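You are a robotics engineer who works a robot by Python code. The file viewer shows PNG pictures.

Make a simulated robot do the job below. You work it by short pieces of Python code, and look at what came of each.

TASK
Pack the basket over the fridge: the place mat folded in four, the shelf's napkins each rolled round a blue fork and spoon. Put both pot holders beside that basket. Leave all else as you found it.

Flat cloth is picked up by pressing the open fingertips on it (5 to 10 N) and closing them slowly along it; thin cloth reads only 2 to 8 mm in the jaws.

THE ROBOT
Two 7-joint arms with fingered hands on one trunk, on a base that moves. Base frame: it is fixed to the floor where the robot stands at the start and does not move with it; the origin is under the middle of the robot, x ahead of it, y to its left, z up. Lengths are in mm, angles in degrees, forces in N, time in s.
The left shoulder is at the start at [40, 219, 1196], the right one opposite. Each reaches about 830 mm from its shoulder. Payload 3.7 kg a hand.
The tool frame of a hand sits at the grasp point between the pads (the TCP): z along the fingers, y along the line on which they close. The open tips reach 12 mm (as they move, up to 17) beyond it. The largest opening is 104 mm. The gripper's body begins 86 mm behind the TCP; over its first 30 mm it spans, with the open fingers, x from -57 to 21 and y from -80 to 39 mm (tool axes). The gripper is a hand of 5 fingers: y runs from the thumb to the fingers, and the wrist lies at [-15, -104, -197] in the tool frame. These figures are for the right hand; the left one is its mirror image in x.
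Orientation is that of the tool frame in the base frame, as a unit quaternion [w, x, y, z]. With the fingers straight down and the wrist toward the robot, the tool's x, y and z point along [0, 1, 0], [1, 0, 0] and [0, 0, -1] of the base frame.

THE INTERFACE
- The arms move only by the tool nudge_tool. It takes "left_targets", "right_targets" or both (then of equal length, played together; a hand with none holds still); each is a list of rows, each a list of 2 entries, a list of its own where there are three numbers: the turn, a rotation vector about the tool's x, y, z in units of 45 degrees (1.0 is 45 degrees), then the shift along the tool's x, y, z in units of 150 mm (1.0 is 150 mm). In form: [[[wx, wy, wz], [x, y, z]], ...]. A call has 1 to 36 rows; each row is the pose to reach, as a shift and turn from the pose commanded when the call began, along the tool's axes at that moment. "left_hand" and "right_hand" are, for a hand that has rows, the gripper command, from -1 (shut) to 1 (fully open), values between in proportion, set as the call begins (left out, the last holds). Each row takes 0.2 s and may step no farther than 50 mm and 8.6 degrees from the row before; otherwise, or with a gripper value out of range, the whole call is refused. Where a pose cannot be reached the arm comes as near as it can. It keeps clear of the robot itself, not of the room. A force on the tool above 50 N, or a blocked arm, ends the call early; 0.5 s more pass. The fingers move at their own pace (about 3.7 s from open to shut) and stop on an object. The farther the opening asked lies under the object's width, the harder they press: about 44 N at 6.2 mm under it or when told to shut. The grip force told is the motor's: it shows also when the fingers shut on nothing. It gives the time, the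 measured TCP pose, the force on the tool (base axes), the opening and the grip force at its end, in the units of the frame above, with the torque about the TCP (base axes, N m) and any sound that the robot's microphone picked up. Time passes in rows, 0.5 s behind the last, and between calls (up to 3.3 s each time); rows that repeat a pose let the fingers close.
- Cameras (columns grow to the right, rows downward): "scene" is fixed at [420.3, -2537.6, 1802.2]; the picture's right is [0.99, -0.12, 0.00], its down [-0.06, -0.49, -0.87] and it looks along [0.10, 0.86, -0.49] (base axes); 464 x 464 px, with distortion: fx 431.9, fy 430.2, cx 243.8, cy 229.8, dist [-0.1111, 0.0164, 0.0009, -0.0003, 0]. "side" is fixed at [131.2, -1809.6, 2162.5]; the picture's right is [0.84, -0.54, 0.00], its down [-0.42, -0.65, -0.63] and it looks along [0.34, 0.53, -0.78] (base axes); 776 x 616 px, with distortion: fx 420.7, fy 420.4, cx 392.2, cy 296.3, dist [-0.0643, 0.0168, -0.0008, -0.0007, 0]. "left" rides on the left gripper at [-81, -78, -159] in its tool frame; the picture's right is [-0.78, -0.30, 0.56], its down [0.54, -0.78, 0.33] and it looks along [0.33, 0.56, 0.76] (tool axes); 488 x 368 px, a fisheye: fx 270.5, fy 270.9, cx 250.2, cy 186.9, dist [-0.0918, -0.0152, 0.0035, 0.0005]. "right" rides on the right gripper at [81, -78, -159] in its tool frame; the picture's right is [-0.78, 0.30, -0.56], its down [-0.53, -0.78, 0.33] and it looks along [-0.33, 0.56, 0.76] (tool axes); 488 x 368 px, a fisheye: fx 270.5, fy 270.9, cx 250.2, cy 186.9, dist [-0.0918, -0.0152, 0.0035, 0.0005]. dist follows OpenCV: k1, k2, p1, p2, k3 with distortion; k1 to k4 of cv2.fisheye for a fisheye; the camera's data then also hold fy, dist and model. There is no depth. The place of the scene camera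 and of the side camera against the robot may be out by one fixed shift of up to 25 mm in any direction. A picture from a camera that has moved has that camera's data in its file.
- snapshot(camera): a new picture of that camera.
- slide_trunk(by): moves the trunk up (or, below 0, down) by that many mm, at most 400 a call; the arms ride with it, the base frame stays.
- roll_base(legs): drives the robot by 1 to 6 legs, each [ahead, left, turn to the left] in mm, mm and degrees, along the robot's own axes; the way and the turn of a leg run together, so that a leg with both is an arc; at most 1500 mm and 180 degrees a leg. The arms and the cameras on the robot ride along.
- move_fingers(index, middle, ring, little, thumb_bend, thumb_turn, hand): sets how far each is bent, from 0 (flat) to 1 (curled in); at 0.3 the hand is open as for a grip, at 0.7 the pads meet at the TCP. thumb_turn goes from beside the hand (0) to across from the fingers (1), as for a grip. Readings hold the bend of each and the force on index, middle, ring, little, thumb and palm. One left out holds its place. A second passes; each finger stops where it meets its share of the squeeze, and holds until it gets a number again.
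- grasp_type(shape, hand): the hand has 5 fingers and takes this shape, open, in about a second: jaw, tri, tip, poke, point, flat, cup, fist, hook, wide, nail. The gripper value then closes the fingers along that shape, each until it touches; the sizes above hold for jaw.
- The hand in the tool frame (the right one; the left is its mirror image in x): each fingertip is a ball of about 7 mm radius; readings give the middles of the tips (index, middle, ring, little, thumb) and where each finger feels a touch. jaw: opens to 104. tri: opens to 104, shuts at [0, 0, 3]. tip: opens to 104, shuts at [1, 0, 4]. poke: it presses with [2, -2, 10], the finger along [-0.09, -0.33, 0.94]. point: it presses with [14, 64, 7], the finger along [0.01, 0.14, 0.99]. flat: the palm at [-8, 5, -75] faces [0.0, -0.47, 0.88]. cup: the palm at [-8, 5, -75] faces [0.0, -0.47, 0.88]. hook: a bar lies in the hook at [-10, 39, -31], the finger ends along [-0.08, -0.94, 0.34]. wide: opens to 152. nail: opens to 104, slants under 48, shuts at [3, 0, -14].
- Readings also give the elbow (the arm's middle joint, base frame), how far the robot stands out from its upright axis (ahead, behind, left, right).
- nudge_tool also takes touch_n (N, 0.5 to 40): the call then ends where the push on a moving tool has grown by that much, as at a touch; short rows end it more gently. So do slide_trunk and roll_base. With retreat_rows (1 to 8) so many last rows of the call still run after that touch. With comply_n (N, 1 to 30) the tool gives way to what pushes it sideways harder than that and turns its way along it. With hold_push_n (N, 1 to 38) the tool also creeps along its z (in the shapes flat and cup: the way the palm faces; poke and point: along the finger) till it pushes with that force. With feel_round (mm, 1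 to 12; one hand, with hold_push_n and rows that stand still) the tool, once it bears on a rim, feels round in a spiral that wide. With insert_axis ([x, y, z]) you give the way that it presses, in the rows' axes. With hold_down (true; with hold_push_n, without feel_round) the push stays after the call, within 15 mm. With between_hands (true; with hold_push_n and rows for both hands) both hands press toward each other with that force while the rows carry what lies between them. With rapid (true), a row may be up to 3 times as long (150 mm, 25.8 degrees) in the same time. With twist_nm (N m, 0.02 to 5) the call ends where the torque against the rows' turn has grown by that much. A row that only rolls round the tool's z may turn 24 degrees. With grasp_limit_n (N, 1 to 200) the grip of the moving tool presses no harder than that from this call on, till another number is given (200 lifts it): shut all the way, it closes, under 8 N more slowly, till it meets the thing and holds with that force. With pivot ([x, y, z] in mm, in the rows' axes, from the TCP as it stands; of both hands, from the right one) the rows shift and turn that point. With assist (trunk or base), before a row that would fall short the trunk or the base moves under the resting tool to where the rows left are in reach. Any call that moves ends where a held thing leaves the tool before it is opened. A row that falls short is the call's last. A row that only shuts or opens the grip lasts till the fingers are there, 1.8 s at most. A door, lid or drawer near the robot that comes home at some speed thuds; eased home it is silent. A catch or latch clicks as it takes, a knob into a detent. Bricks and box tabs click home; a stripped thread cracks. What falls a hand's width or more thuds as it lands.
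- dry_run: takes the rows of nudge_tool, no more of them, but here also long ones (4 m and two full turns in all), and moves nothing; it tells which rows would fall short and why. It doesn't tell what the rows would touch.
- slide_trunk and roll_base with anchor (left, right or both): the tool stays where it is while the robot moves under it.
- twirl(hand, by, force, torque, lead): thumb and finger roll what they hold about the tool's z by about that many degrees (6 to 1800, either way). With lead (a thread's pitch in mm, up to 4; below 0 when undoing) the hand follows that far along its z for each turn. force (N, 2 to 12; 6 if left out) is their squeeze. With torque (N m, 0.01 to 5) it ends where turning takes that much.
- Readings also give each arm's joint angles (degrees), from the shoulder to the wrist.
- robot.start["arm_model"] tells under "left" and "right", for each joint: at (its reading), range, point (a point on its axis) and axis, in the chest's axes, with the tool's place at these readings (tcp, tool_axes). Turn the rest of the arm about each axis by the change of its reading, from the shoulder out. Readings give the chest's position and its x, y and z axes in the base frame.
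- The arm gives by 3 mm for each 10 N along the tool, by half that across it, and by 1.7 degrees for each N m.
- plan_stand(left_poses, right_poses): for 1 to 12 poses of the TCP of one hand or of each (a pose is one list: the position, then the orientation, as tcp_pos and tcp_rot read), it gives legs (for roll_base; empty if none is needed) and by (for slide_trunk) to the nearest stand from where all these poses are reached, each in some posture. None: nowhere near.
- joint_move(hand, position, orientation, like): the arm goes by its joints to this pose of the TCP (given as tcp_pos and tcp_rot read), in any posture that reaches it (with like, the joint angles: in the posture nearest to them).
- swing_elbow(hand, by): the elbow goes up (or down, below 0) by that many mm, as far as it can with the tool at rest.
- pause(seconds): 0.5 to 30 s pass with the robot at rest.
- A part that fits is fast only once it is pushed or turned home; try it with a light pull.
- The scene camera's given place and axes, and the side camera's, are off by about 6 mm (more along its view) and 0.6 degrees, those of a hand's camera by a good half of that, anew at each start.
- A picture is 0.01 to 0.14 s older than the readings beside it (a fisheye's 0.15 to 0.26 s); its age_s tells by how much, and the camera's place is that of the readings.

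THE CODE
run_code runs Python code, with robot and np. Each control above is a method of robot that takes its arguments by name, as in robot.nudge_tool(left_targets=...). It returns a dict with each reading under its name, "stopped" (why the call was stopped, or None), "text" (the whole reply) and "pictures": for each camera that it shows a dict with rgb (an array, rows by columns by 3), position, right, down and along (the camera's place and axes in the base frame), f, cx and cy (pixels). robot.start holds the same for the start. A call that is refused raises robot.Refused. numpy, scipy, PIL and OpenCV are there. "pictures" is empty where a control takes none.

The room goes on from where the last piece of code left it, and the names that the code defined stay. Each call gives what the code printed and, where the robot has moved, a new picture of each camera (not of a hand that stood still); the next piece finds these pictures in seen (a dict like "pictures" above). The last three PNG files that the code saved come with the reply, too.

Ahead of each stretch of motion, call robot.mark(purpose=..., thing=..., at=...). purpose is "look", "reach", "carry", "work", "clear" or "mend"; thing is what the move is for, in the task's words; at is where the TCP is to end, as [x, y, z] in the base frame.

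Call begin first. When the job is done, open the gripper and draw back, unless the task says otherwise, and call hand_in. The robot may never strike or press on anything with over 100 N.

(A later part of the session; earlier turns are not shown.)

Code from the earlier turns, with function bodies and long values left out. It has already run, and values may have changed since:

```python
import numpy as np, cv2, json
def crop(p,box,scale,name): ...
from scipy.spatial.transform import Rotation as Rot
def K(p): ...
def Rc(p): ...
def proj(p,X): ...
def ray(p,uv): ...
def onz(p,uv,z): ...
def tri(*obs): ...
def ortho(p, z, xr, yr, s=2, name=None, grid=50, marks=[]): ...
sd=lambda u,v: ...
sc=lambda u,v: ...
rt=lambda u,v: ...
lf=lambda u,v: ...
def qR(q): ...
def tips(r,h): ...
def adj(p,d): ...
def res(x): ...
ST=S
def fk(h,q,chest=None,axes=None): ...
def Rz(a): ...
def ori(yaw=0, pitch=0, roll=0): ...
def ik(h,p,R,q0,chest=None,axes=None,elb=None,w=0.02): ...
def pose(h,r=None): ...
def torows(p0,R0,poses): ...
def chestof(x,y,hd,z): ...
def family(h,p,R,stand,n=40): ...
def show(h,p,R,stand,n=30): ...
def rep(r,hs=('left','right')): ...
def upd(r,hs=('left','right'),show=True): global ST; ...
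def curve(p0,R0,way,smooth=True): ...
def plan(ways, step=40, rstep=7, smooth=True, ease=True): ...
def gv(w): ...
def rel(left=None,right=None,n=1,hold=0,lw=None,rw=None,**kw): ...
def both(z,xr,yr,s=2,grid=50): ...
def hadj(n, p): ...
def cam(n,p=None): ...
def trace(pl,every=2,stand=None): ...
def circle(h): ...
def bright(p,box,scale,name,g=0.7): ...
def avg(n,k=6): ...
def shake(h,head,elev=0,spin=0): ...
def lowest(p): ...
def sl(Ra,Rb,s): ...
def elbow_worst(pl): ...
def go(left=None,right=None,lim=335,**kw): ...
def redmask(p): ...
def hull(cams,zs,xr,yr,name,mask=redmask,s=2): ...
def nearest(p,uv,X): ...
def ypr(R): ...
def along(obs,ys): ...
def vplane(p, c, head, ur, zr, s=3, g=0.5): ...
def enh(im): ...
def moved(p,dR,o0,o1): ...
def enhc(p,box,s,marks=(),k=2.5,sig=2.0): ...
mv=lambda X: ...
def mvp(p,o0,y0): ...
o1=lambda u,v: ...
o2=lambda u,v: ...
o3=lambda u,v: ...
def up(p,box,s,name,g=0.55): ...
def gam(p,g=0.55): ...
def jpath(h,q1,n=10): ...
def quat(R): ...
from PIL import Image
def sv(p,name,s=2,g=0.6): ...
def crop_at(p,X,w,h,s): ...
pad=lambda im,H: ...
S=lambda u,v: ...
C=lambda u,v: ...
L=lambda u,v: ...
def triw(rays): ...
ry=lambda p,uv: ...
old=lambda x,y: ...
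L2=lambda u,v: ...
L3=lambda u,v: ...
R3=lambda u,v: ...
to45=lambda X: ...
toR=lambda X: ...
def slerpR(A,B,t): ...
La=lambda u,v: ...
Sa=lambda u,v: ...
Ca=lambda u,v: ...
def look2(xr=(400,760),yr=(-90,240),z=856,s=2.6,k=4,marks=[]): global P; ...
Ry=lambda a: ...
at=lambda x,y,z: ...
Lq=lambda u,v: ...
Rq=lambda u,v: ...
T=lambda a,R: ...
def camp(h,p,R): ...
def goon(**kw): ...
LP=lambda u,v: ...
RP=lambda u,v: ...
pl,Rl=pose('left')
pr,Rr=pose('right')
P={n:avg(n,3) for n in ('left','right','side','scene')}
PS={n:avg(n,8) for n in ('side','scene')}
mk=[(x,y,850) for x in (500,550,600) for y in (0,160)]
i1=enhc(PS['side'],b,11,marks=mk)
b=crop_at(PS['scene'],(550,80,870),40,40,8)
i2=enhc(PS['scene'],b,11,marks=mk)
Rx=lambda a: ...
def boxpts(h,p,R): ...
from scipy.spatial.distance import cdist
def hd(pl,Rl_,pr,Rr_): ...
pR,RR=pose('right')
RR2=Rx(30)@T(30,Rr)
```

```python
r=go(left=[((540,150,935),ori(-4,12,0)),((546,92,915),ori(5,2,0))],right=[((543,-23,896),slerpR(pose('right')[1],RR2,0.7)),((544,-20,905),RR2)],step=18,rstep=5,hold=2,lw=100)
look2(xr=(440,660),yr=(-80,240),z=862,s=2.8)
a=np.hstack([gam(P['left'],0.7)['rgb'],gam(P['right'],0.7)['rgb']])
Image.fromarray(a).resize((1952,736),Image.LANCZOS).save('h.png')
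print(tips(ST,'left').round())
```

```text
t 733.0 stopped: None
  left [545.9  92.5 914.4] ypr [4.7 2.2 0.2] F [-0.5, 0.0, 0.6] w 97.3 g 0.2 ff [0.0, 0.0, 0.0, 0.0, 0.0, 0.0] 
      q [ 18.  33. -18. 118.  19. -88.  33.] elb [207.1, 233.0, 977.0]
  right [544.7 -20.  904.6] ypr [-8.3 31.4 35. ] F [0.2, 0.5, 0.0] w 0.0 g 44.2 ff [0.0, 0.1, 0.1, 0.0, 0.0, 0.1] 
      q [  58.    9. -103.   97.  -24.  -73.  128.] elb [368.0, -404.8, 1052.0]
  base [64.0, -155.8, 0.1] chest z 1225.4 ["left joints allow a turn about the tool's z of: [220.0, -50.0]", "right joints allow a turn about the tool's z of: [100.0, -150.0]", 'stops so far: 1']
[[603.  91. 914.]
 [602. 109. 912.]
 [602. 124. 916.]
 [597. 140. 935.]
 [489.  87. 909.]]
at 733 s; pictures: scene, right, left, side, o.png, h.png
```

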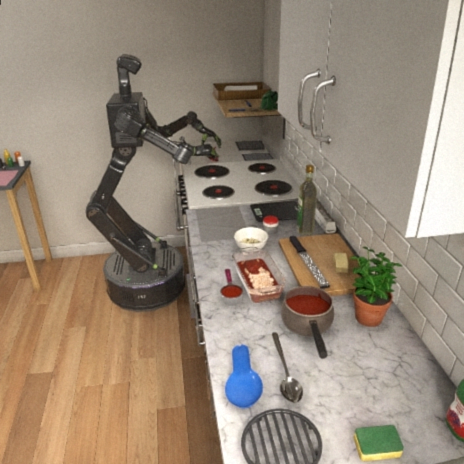

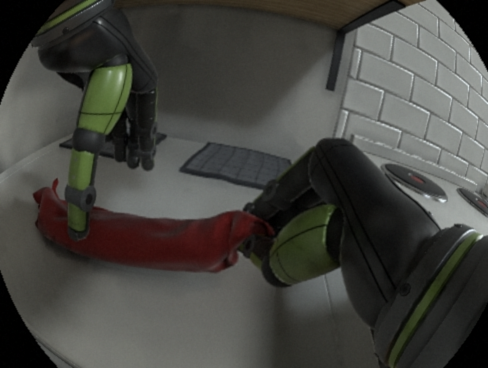

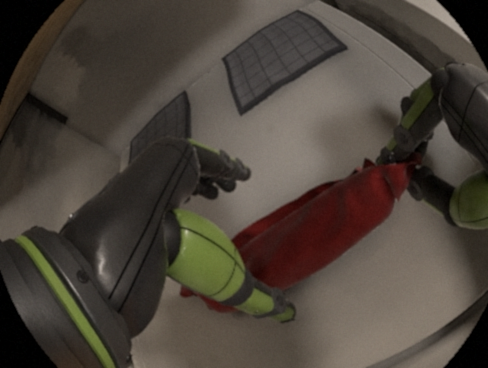

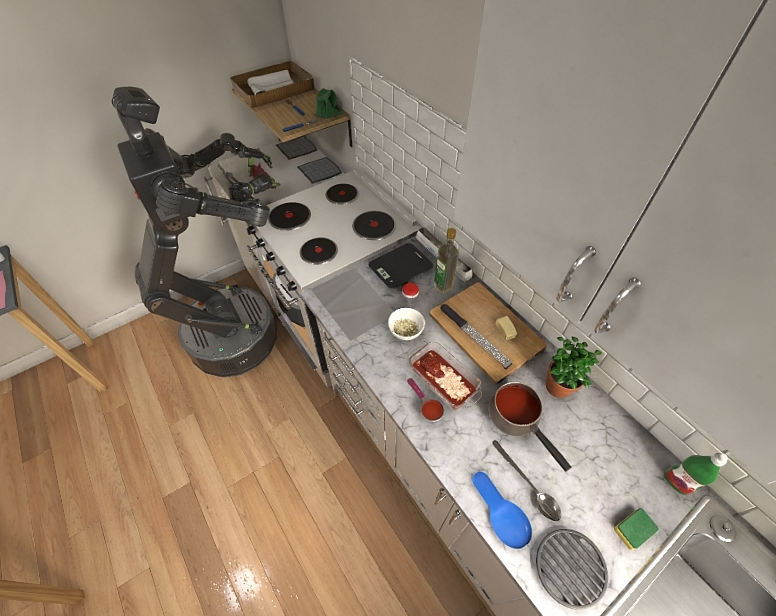

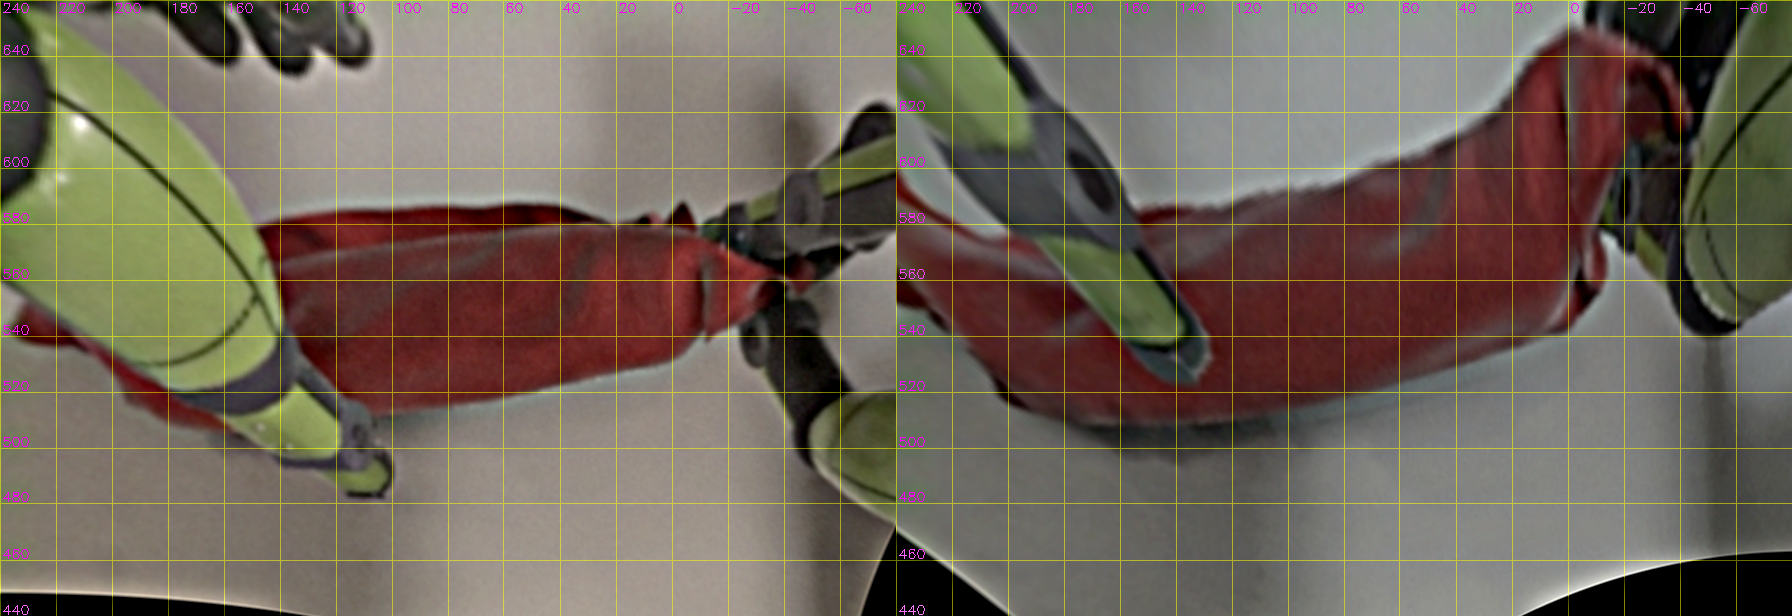

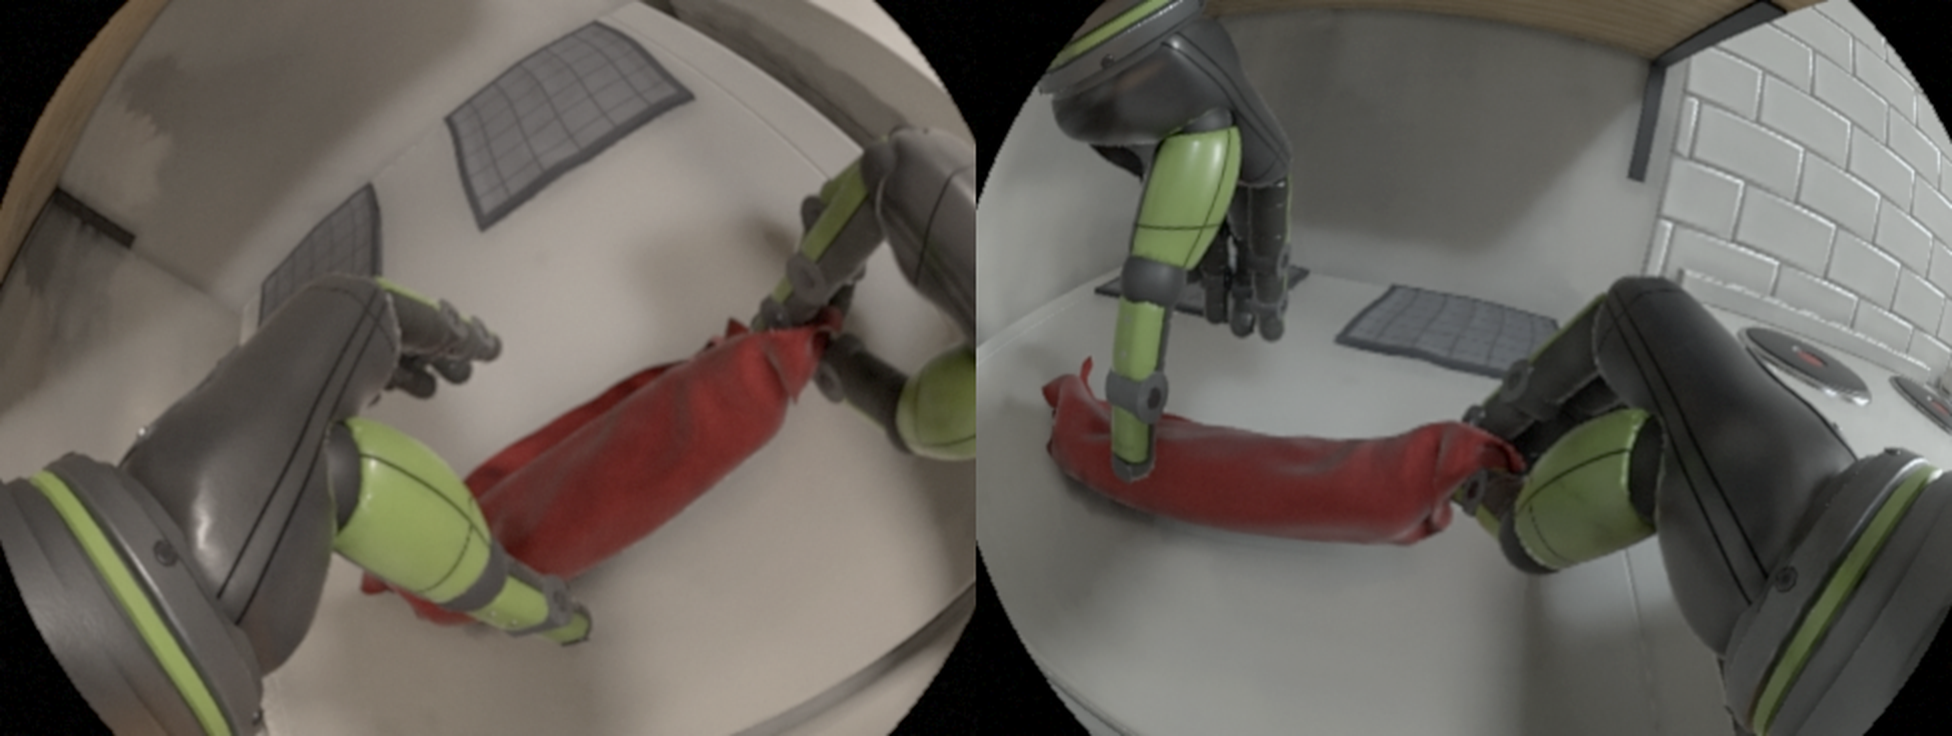

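```python
robot.mark(purpose='reach',thing='red napkin roll',at=[546,92,862])
r=go(left=[((546,92,870),ori(5,0.5,0))],step=14,rstep=4,lw=92)
r=go(left=[((546,92,862.3),ori(5,0.5,0))],step=4,rstep=4,touch_n=3)
print(tips(ST,'left').round())
r=rel(left=(0,0,0),hold=16,lw=0,grasp_limit_n=12)
print(tips(ST,'left').round(), ST.get('left_finger_touches'))
look2(xr=(440,660),yr=(-80,240),z=866,s=2.8)
a=np.hstack([gam(P['left'],0.7)['rgb'],gam(P['right'],0.7)['rgb']])
Image.fromarray(a).resize((1952,736),Image.LANCZOS).save('h.png')
print(r['text'][:1500])
```

```text
t 734.8 stopped: None
  left [545.4  92.  870.1] ypr [ 4.9  0.2 -0.1] F [0.0, -0.3, 0.7] w 92.3 g 0.1 ff [0.0, 0.0, 0.0, 0.0, 0.1, 0.0] 
      q [ 15.  32. -20. 113.  17. -82.  33.] elb [193.8, 227.0, 968.0]
  base [64.0, -155.8, 0.1] chest z 1225.4 ["left joints allow a turn about the tool's z of: [210.0, -90.0]", 'stops so far: 1']
t 735.6 stopped: None
  left [546.1  92.  862.3] ypr [ 4.9  0.2 -0. ] F [-0.1, -0.2, 0.6] w 92.3 g 0.0 ff [0.0, 0.0, 0.0, 0.0, 0.1, 0.0] 
      q [ 15.  32. -20. 112.  17. -80.  33.] elb [191.9, 226.1, 966.9]
  base [64.0, -155.8, 0.1] chest z 1225.4 ["left joints allow a turn about the tool's z of: [210.0, -90.0]", 'stops so far: 1']
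[[600.  90. 859.]
 [598. 107. 859.]
 [597. 123. 862.]
 [594. 139. 879.]
 [493.  87. 860.]]
t 742.6 stopped: None
  left [546.  92. 862.] ypr [ 4.9  0.2 -0.1] F [-0.4, -0.4, 0.7] w 0.7 g 5.0 ff [0.3, 0.1, 0.1, 0.0, 0.0, 0.0] 
      q [ 15.  32. -20. 112.  17. -80.  33.] elb [191.0, 226.1, 967.0]
  base [64.0, -155.8, 0.1] chest z 1225.4 ["left joints allow a turn about the tool's z of: [210.0, -90.0]", 'stops so far: 1']
[[547.  85. 860.]
 [544. 103. 859.]
 [545. 120. 861.]
 [544. 135. 874.]
 [529.  90. 860.]] None
time_s: 742.6
left_tcp_pos: [546.0, 92.0, 862.0]
left_tcp_rot: [0.002, 0.676, 0.737, 0.001]
left_contact_force: [-0.4, -0.4, 0.7]
left_mean force: [-0.35, -0.22, 0.68]
left_moment: [-0.04, 0.0, -0.04]
left_width: 0.7
left_grasp_force: 5.0
left_shape: jaw
left_bend: [0.71, 0.72, 0.71, 0.72, 0.62, 1.0]
left_finger forces: [0.3, 0.1, 0.1, 0.0, 0.0, 0.0]
left_fingertips: [[-7.0, 0.4, 2.5], [11.3, -1.2, 3.0], [27.8, 1.7, 1.3], [43.0, 1.9, -12.0], [-0.5, -16.7, 1.6]]
left_joint angles: [14.7, 32.0, -19.9, 112.2, 16.9, -80.4, 32.9]
left_elbow: [191.0, 226.1, 967.0]
right_tcp_pos: [544.7, -20.0, 904.6]
right_tcp_rot: [0.006, 0.641, 0.662, 0.388]
right_contact_force: [0.6, 0.4, 0.0]
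right_mean force: [0.47, 0.4, -0.1]
right_moment: [-0.04, 0.06, 0.03]
right_width: 0.0
right_grasp_force: 43.5
right_shape: jaw
right_bend: [0.71, 0.72, 0.72, 0.49, 0.65, 1.0]
right_finger forces: [0.0, 0.0, 0.0, 0.0, 0.1, 0.0]
right_fingertips: [[6.9, 2.1, 4.6], [-11.2, -2.1, 3.4], [-27.8, -0.2, -0.3], [-42.9, 35.8, -11.3], [-0.8, -8.3, 0.3]]
right_joint angles: [57.5, 9.2, -102.8, 97.2, -23.6, -73.4, 128.5]
right_elbow: [368.1, -404.8, 1052.0]
left joints allow a turn about the tool's z of: [210.0, -90.0]
trunk travel left (down, up): [-462.0, 9.0]
robot x, y, heading: [64.0, -155.8, 0.1]
stands out: [520.0, 300.0, 460.0, 310.0]
chest position: [66.5, -153.6, 1225.4]
chest axes: [[1.0, -0.0003, -0.0022], [0.0003, 1.0, -0.0012], [0.0022, 0.0012, 1.0]]
stops so far: 1
at 743 s; pictures: scene, left, side, o.png, h.png
```

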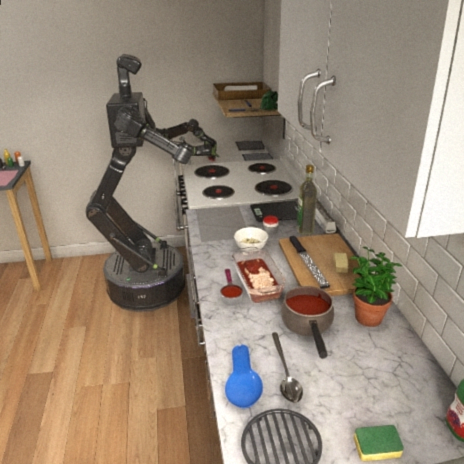

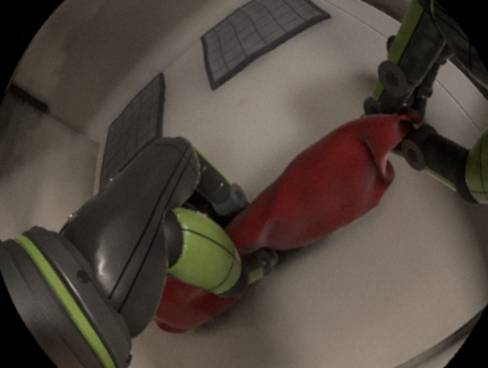

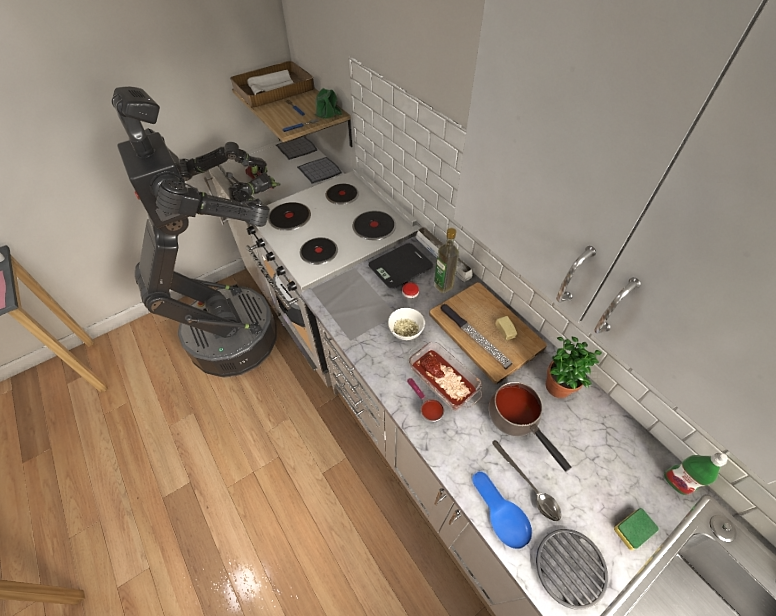

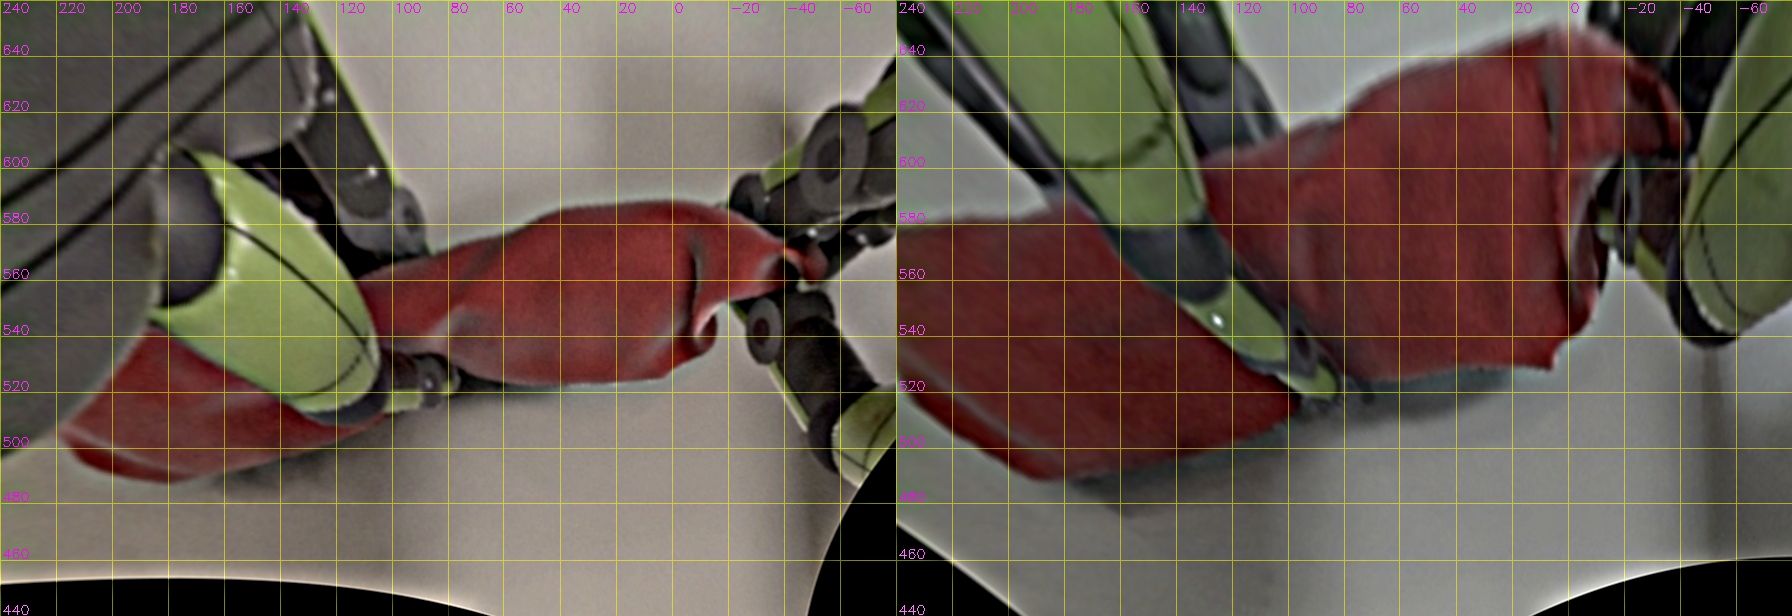

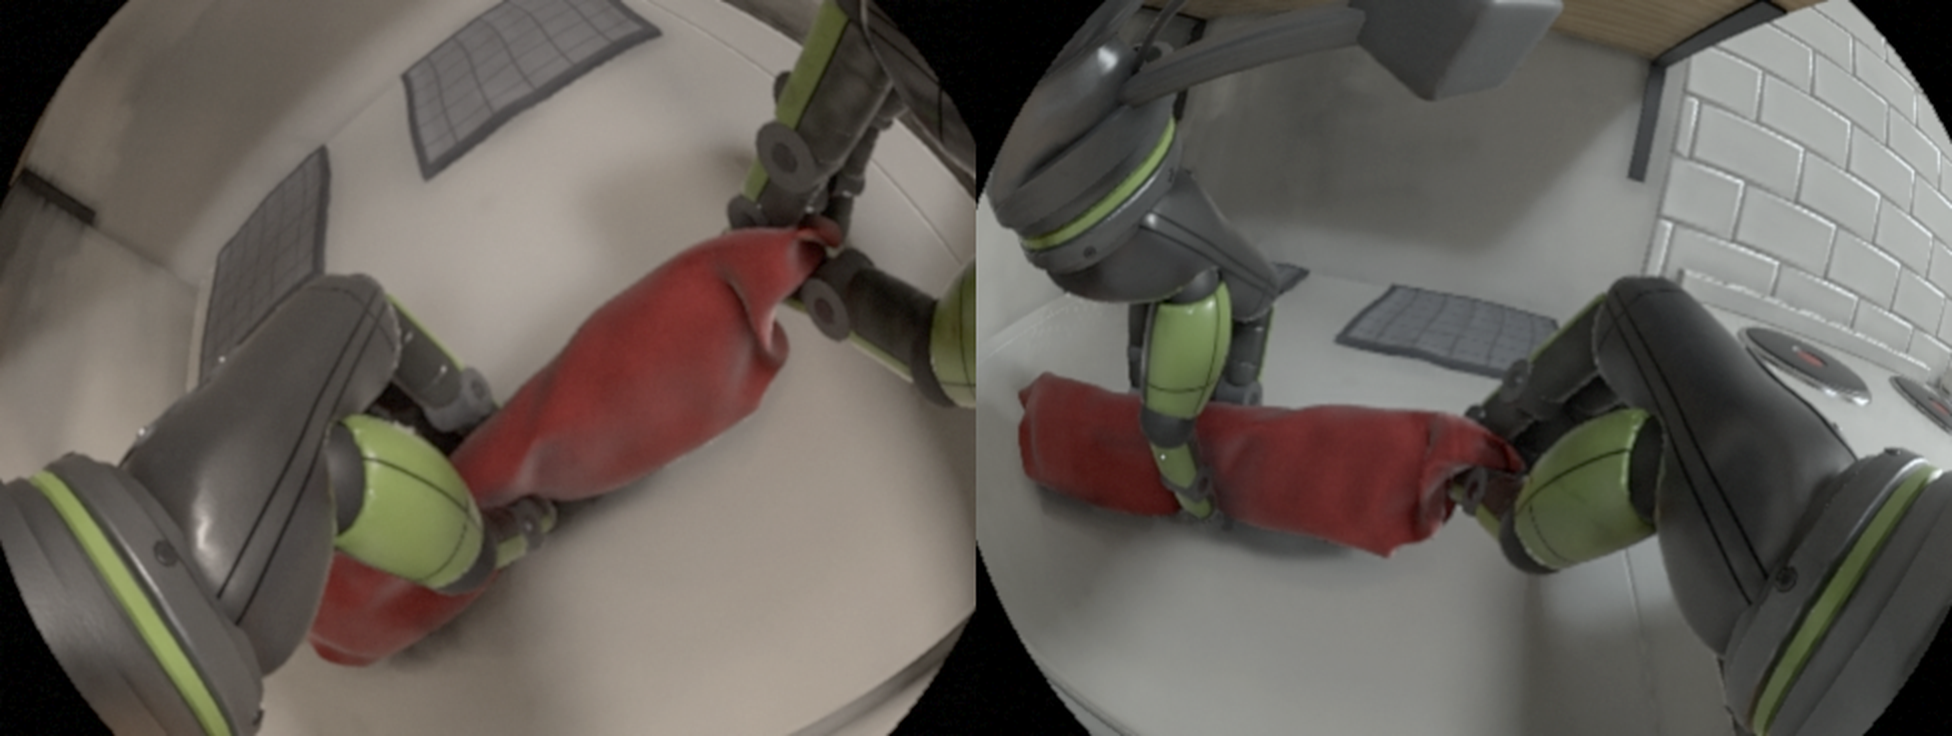

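```python
robot.mark(purpose='carry',thing='red napkin roll',at=[546,92,890])
r=rel(left=(0,0,0),hold=3,lw=0,grasp_limit_n=200)
print(r['left_fingertips'],r['left_bend'])
r=rel(left=(0,0,28),right=(0,3,18),n=4,hold=3)
print(r['left_mean force'],r['left_moment'],r['right_mean force'])
look2(xr=(440,660),yr=(-80,240),z=900,s=2.8)
a=np.hstack([gam(P['left'],0.7)['rgb'],gam(P['right'],0.7)['rgb']])
Image.fromarray(a).resize((1952,736),Image.LANCZOS).save('h.png')
```

```text
t 743.5 stopped: None
  left [546.  92. 862.] ypr [ 4.9  0.2 -0.1] F [-0.5, -0.3, 0.6] w 0.0 g 19.4 ff [0.7, 0.0, 0.2, 0.0, 0.1, 0.1] 
      q [ 15.  32. -20. 112.  17. -80.  33.] elb [191.0, 226.1, 967.0]
  base [64.0, -155.8, 0.1] chest z 1225.4 ["left joints allow a turn about the tool's z of: [210.0, -90.0]", 'stops so far: 1']
[[-7.0, 0.4, 2.5], [9.9, -1.7, 4.2], [27.8, 1.7, 1.3], [43.0, 1.9, -12.0], [-0.4, -14.6, 1.4]] [0.71, 0.72, 0.71, 0.72, 0.63, 1.0]
t 745.1 stopped: None
  left [545.5  91.8 890.1] ypr [ 4.9  0.2 -0.1] F [-0.8, -0.2, -0.5] w 0.0 g 43.8 ff [1.4, 0.4, 0.3, 0.1, 0.5, 0.0] 
      q [ 17.  32. -19. 115.  19. -86.  33.] elb [202.0, 229.0, 971.2]
  right [544.5 -16.9 922.7] ypr [-8.3 31.4 35. ] F [0.2, 0.3, 0.0] w 0.0 g 43.8 ff [0.0, 0.0, 0.0, 0.0, 0.0, 0.0] 
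      q [  60.    9. -102.  100.  -21.  -75.  127.] elb [374.1, -405.1, 1061.0]
  base [64.0, -155.8, 0.1] chest z 1224.3 ["left joints allow a turn about the tool's z of: [210.0, -80.0]", "right joints allow a turn about the tool's z of: [100.0, -140.0]", 'stops so far: 1']
[-0.52, -0.12, -0.39] [-0.02, -0.04, -0.07] [-0.06, 0.1, -0.02]
at 745 s; pictures: scene, right, left, side, o.png, h.png
```

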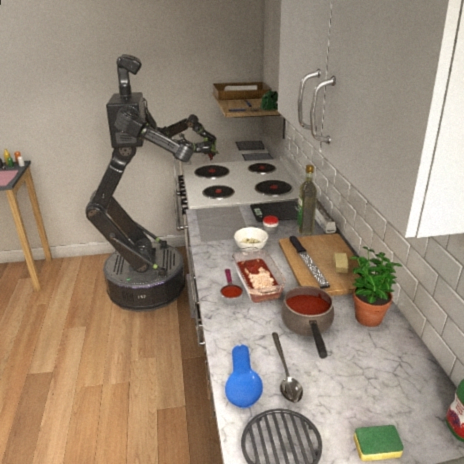

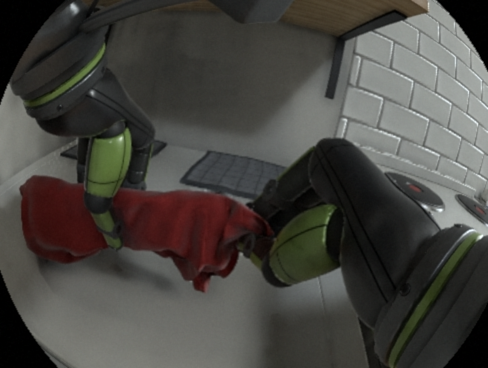

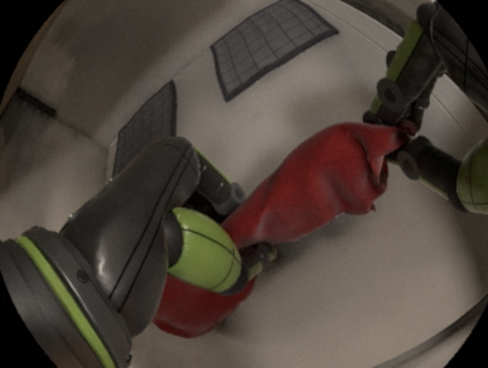

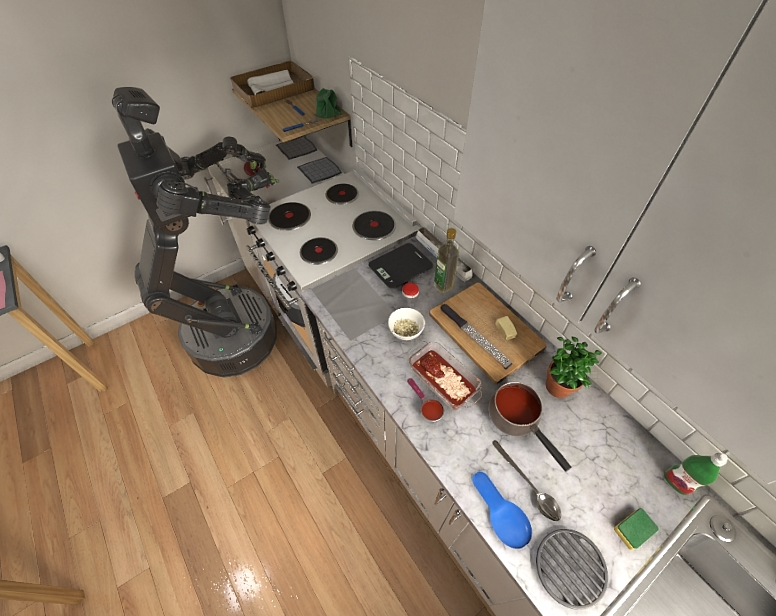

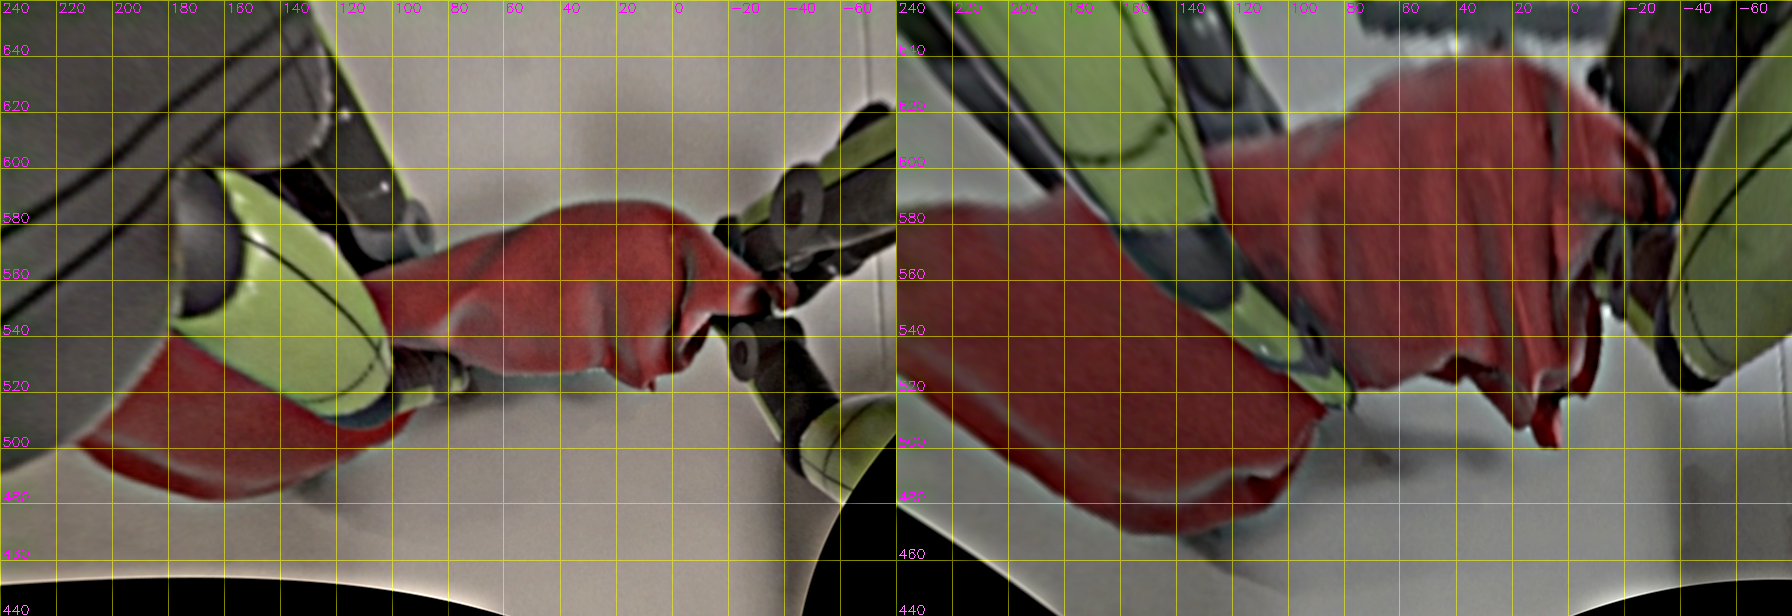

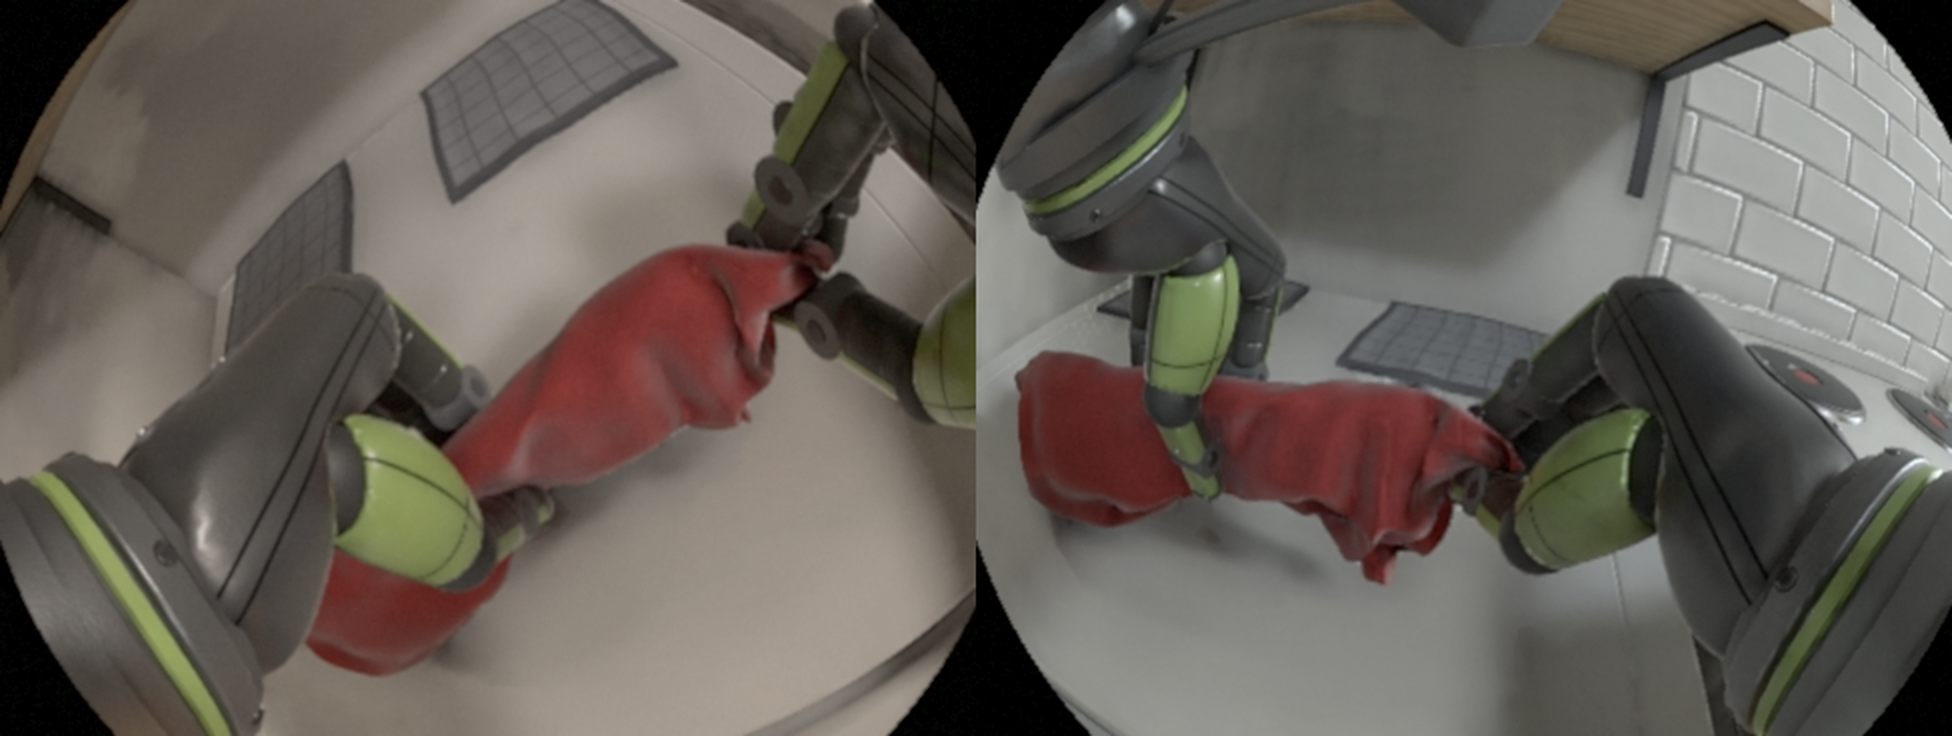

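```python
robot.mark(purpose='clear',thing='red napkin roll',at=[500,-110,1000])
r=rel(right=(0,0,0),hold=3,rw=26)
r=go(right=[((542,-42,925),RR2),((525,-85,965),Rx(20)@T(28,Rr)),((500,-110,1000),Rx(10)@T(25,Rr))],step=22,rstep=5,hold=2)
r=rel(left=(0,0,0),hold=0) if False else None
print(ST['left_contact_force'],ST['left_finger forces'])
look2(xr=(440,660),yr=(-80,240),z=900,s=2.8)
a=np.hstack([gam(P['left'],0.7)['rgb'],gam(P['right'],0.7)['rgb']])
Image.fromarray(a).resize((1952,736),Image.LANCZOS).save('h.png')
```

```text
t 746.8 stopped: None
  right [544.5 -17.1 922.5] ypr [-8.3 31.4 35. ] F [-0.2, -0.3, -0.1] w 26.7 g 0.0 ff [0.0, 0.0, 0.1, 0.0, 0.0, 0.0] 
      q [  60.    9. -102.  100.  -21.  -75.  127.] elb [374.1, -405.1, 1061.0]
  base [64.0, -155.8, 0.1] chest z 1224.4 ["right joints allow a turn about the tool's z of: [100.0, -140.0]", 'stops so far: 1']
t 748.9 stopped: None
  right [ 499.1 -110.6  999.6] ypr [ 5.3 27.3 12. ] F [0.0, 0.3, 0.0] w 26.7 g 0.1 ff [0.1, 0.0, 0.0, 0.0, 0.1, 0.0] 
      q [ 74.  21. -98. 127.   4. -91. 104.] elb [395.1, -467.2, 1137.9]
  base [64.0, -155.8, 0.1] chest z 1223.4 ["right joints allow a turn about the tool's z of: [30.0, -210.0]", 'stops so far: 1']
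[-0.5, -0.2, -0.3] [1.4, 0.9, 0.3, 0.1, 0.9, 0.0]
at 749 s; pictures: scene, right, side, o.png, h.png
```

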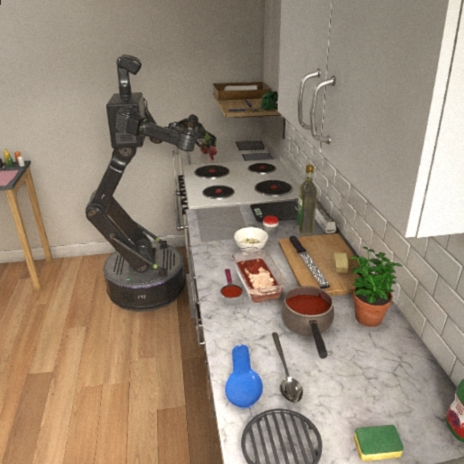

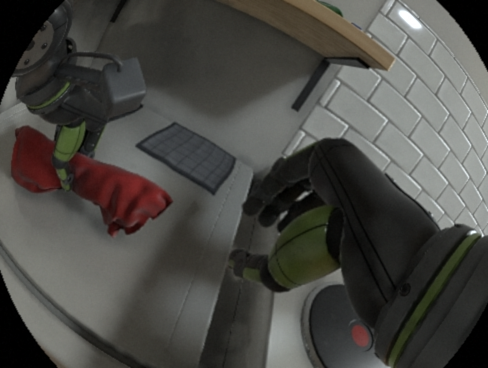

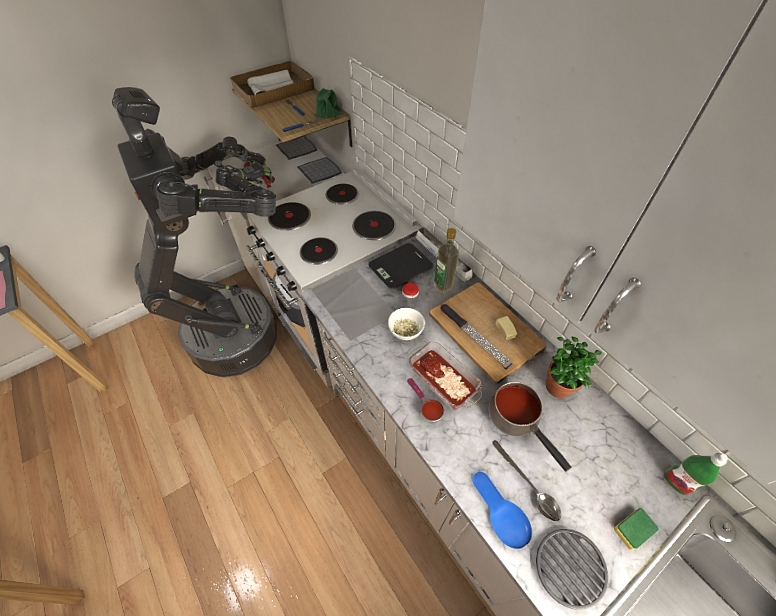

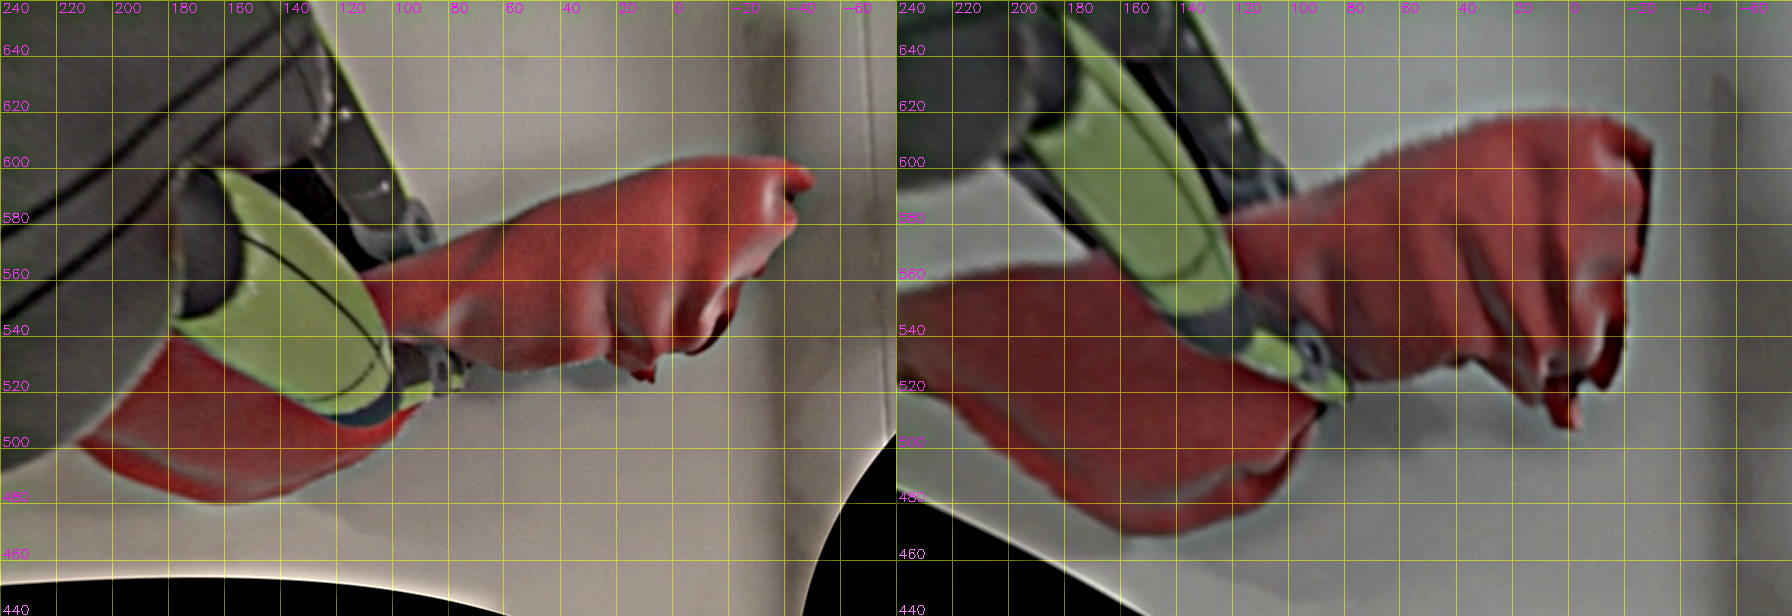

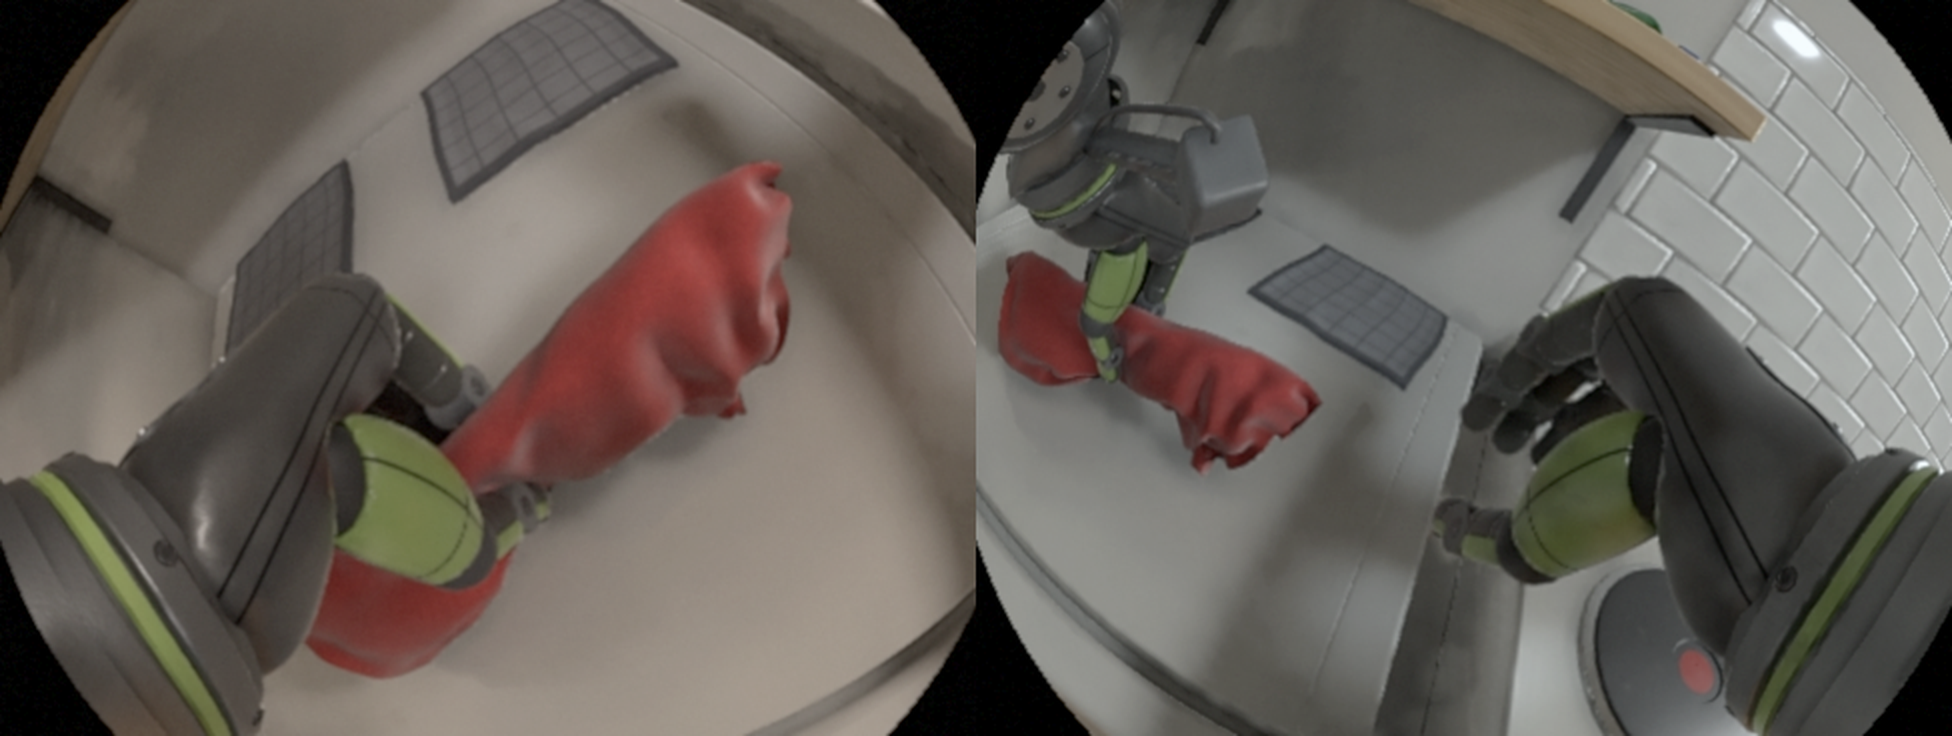

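```python
print([ (j['range']) for j in robot.start['arm_model']['left']['joints']] if 'joints' in robot.start['arm_model']['left'] else robot.start['arm_model']['left'].keys())
for pm in (20,30,38,45):
    W=[((520,85,930),ori(5,pm*0.4,0)),((505,70,1050),ori(5,pm*0.8,0)),((505,70,1180),ori(5,pm,0)),((520,75,1290),ori(8,pm,0)),((620,140,1315),ori(35,pm,-6)),((715,250,1300),ori(78,20,-16))]
    pl=plan({'left':W},40,7)
    print(pm,'elbow worst',elbow_worst(pl))
    try:
        r=go(left=W,dry=True)
        print(r['text'][:700] if isinstance(r,dict) else r)
    except Exception as e: print(e)
```

```text
dict_keys(['at', 'range', 'point', 'axis', 'slides', 'tcp', 'tool_axes'])
20 elbow worst 294.02145561037605
22 rows: every row is in reach
'text'
30 elbow worst 288.3349312182723
22 rows: left hand would fall short: row 6, 7, 8, 9, 10 (row 6: joint 4 at its end (1 is at the shoulder); short by 30.0 mm and 2.0 degrees; another posture of the arm reaches the last pose; with assist the robot looks for a place from which the rows are in reach)
left fingertips at the last pose, as now bent (base frame): [[720.0, 251.0, 1300.0], [703.0, 250.0, 1295.0], [687.0, 257.0, 1293.0], [669.0, 257.0, 1301.0], [713.0, 239.0, 1297.0]]
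'text'
38 elbow worst 282.5302815925199
23 rows: left hand would fall short: row 6, 7, 8, 9, 10, 11, 12, 13 (row 6: joint 4 at its end (1 is at the shoulder); short by 30.0 mm and 3.0 degrees; another posture of the arm reaches the last pose; with assist the robot looks for a place from which the rows are in reach)
left fingertips at the last pose, as now bent (base frame): [[720.0, 251.0, 1300.0], [703.0, 250.0, 1295.0], [687.0, 257.0, 1293.0], [669.0, 257.0, 1301.0], [713.0, 239.0, 1297.0]]
'text'
45 elbow worst 245.3494711028644
24 rows: left hand would fall short: row 6, 7, 8, 9, 10, 11, 12, 13, 14, 15 (row 6: joint 4 at its end (1 is at the shoulder); short by 17.0 mm and 2.0 degrees; another posture of the arm reaches the last pose; with assist the robot looks for a place from which the rows are in reach)
left fingertips at the last pose, as now bent (base frame): [[720.0, 251.0, 1300.0], [703.0, 250.0, 1295.0], [687.0, 257.0, 1293.0], [669.0, 257.0, 1301.0], [713.0, 239.0, 1297.0]]
'text'
at 749 s; pictures: scene, side
```

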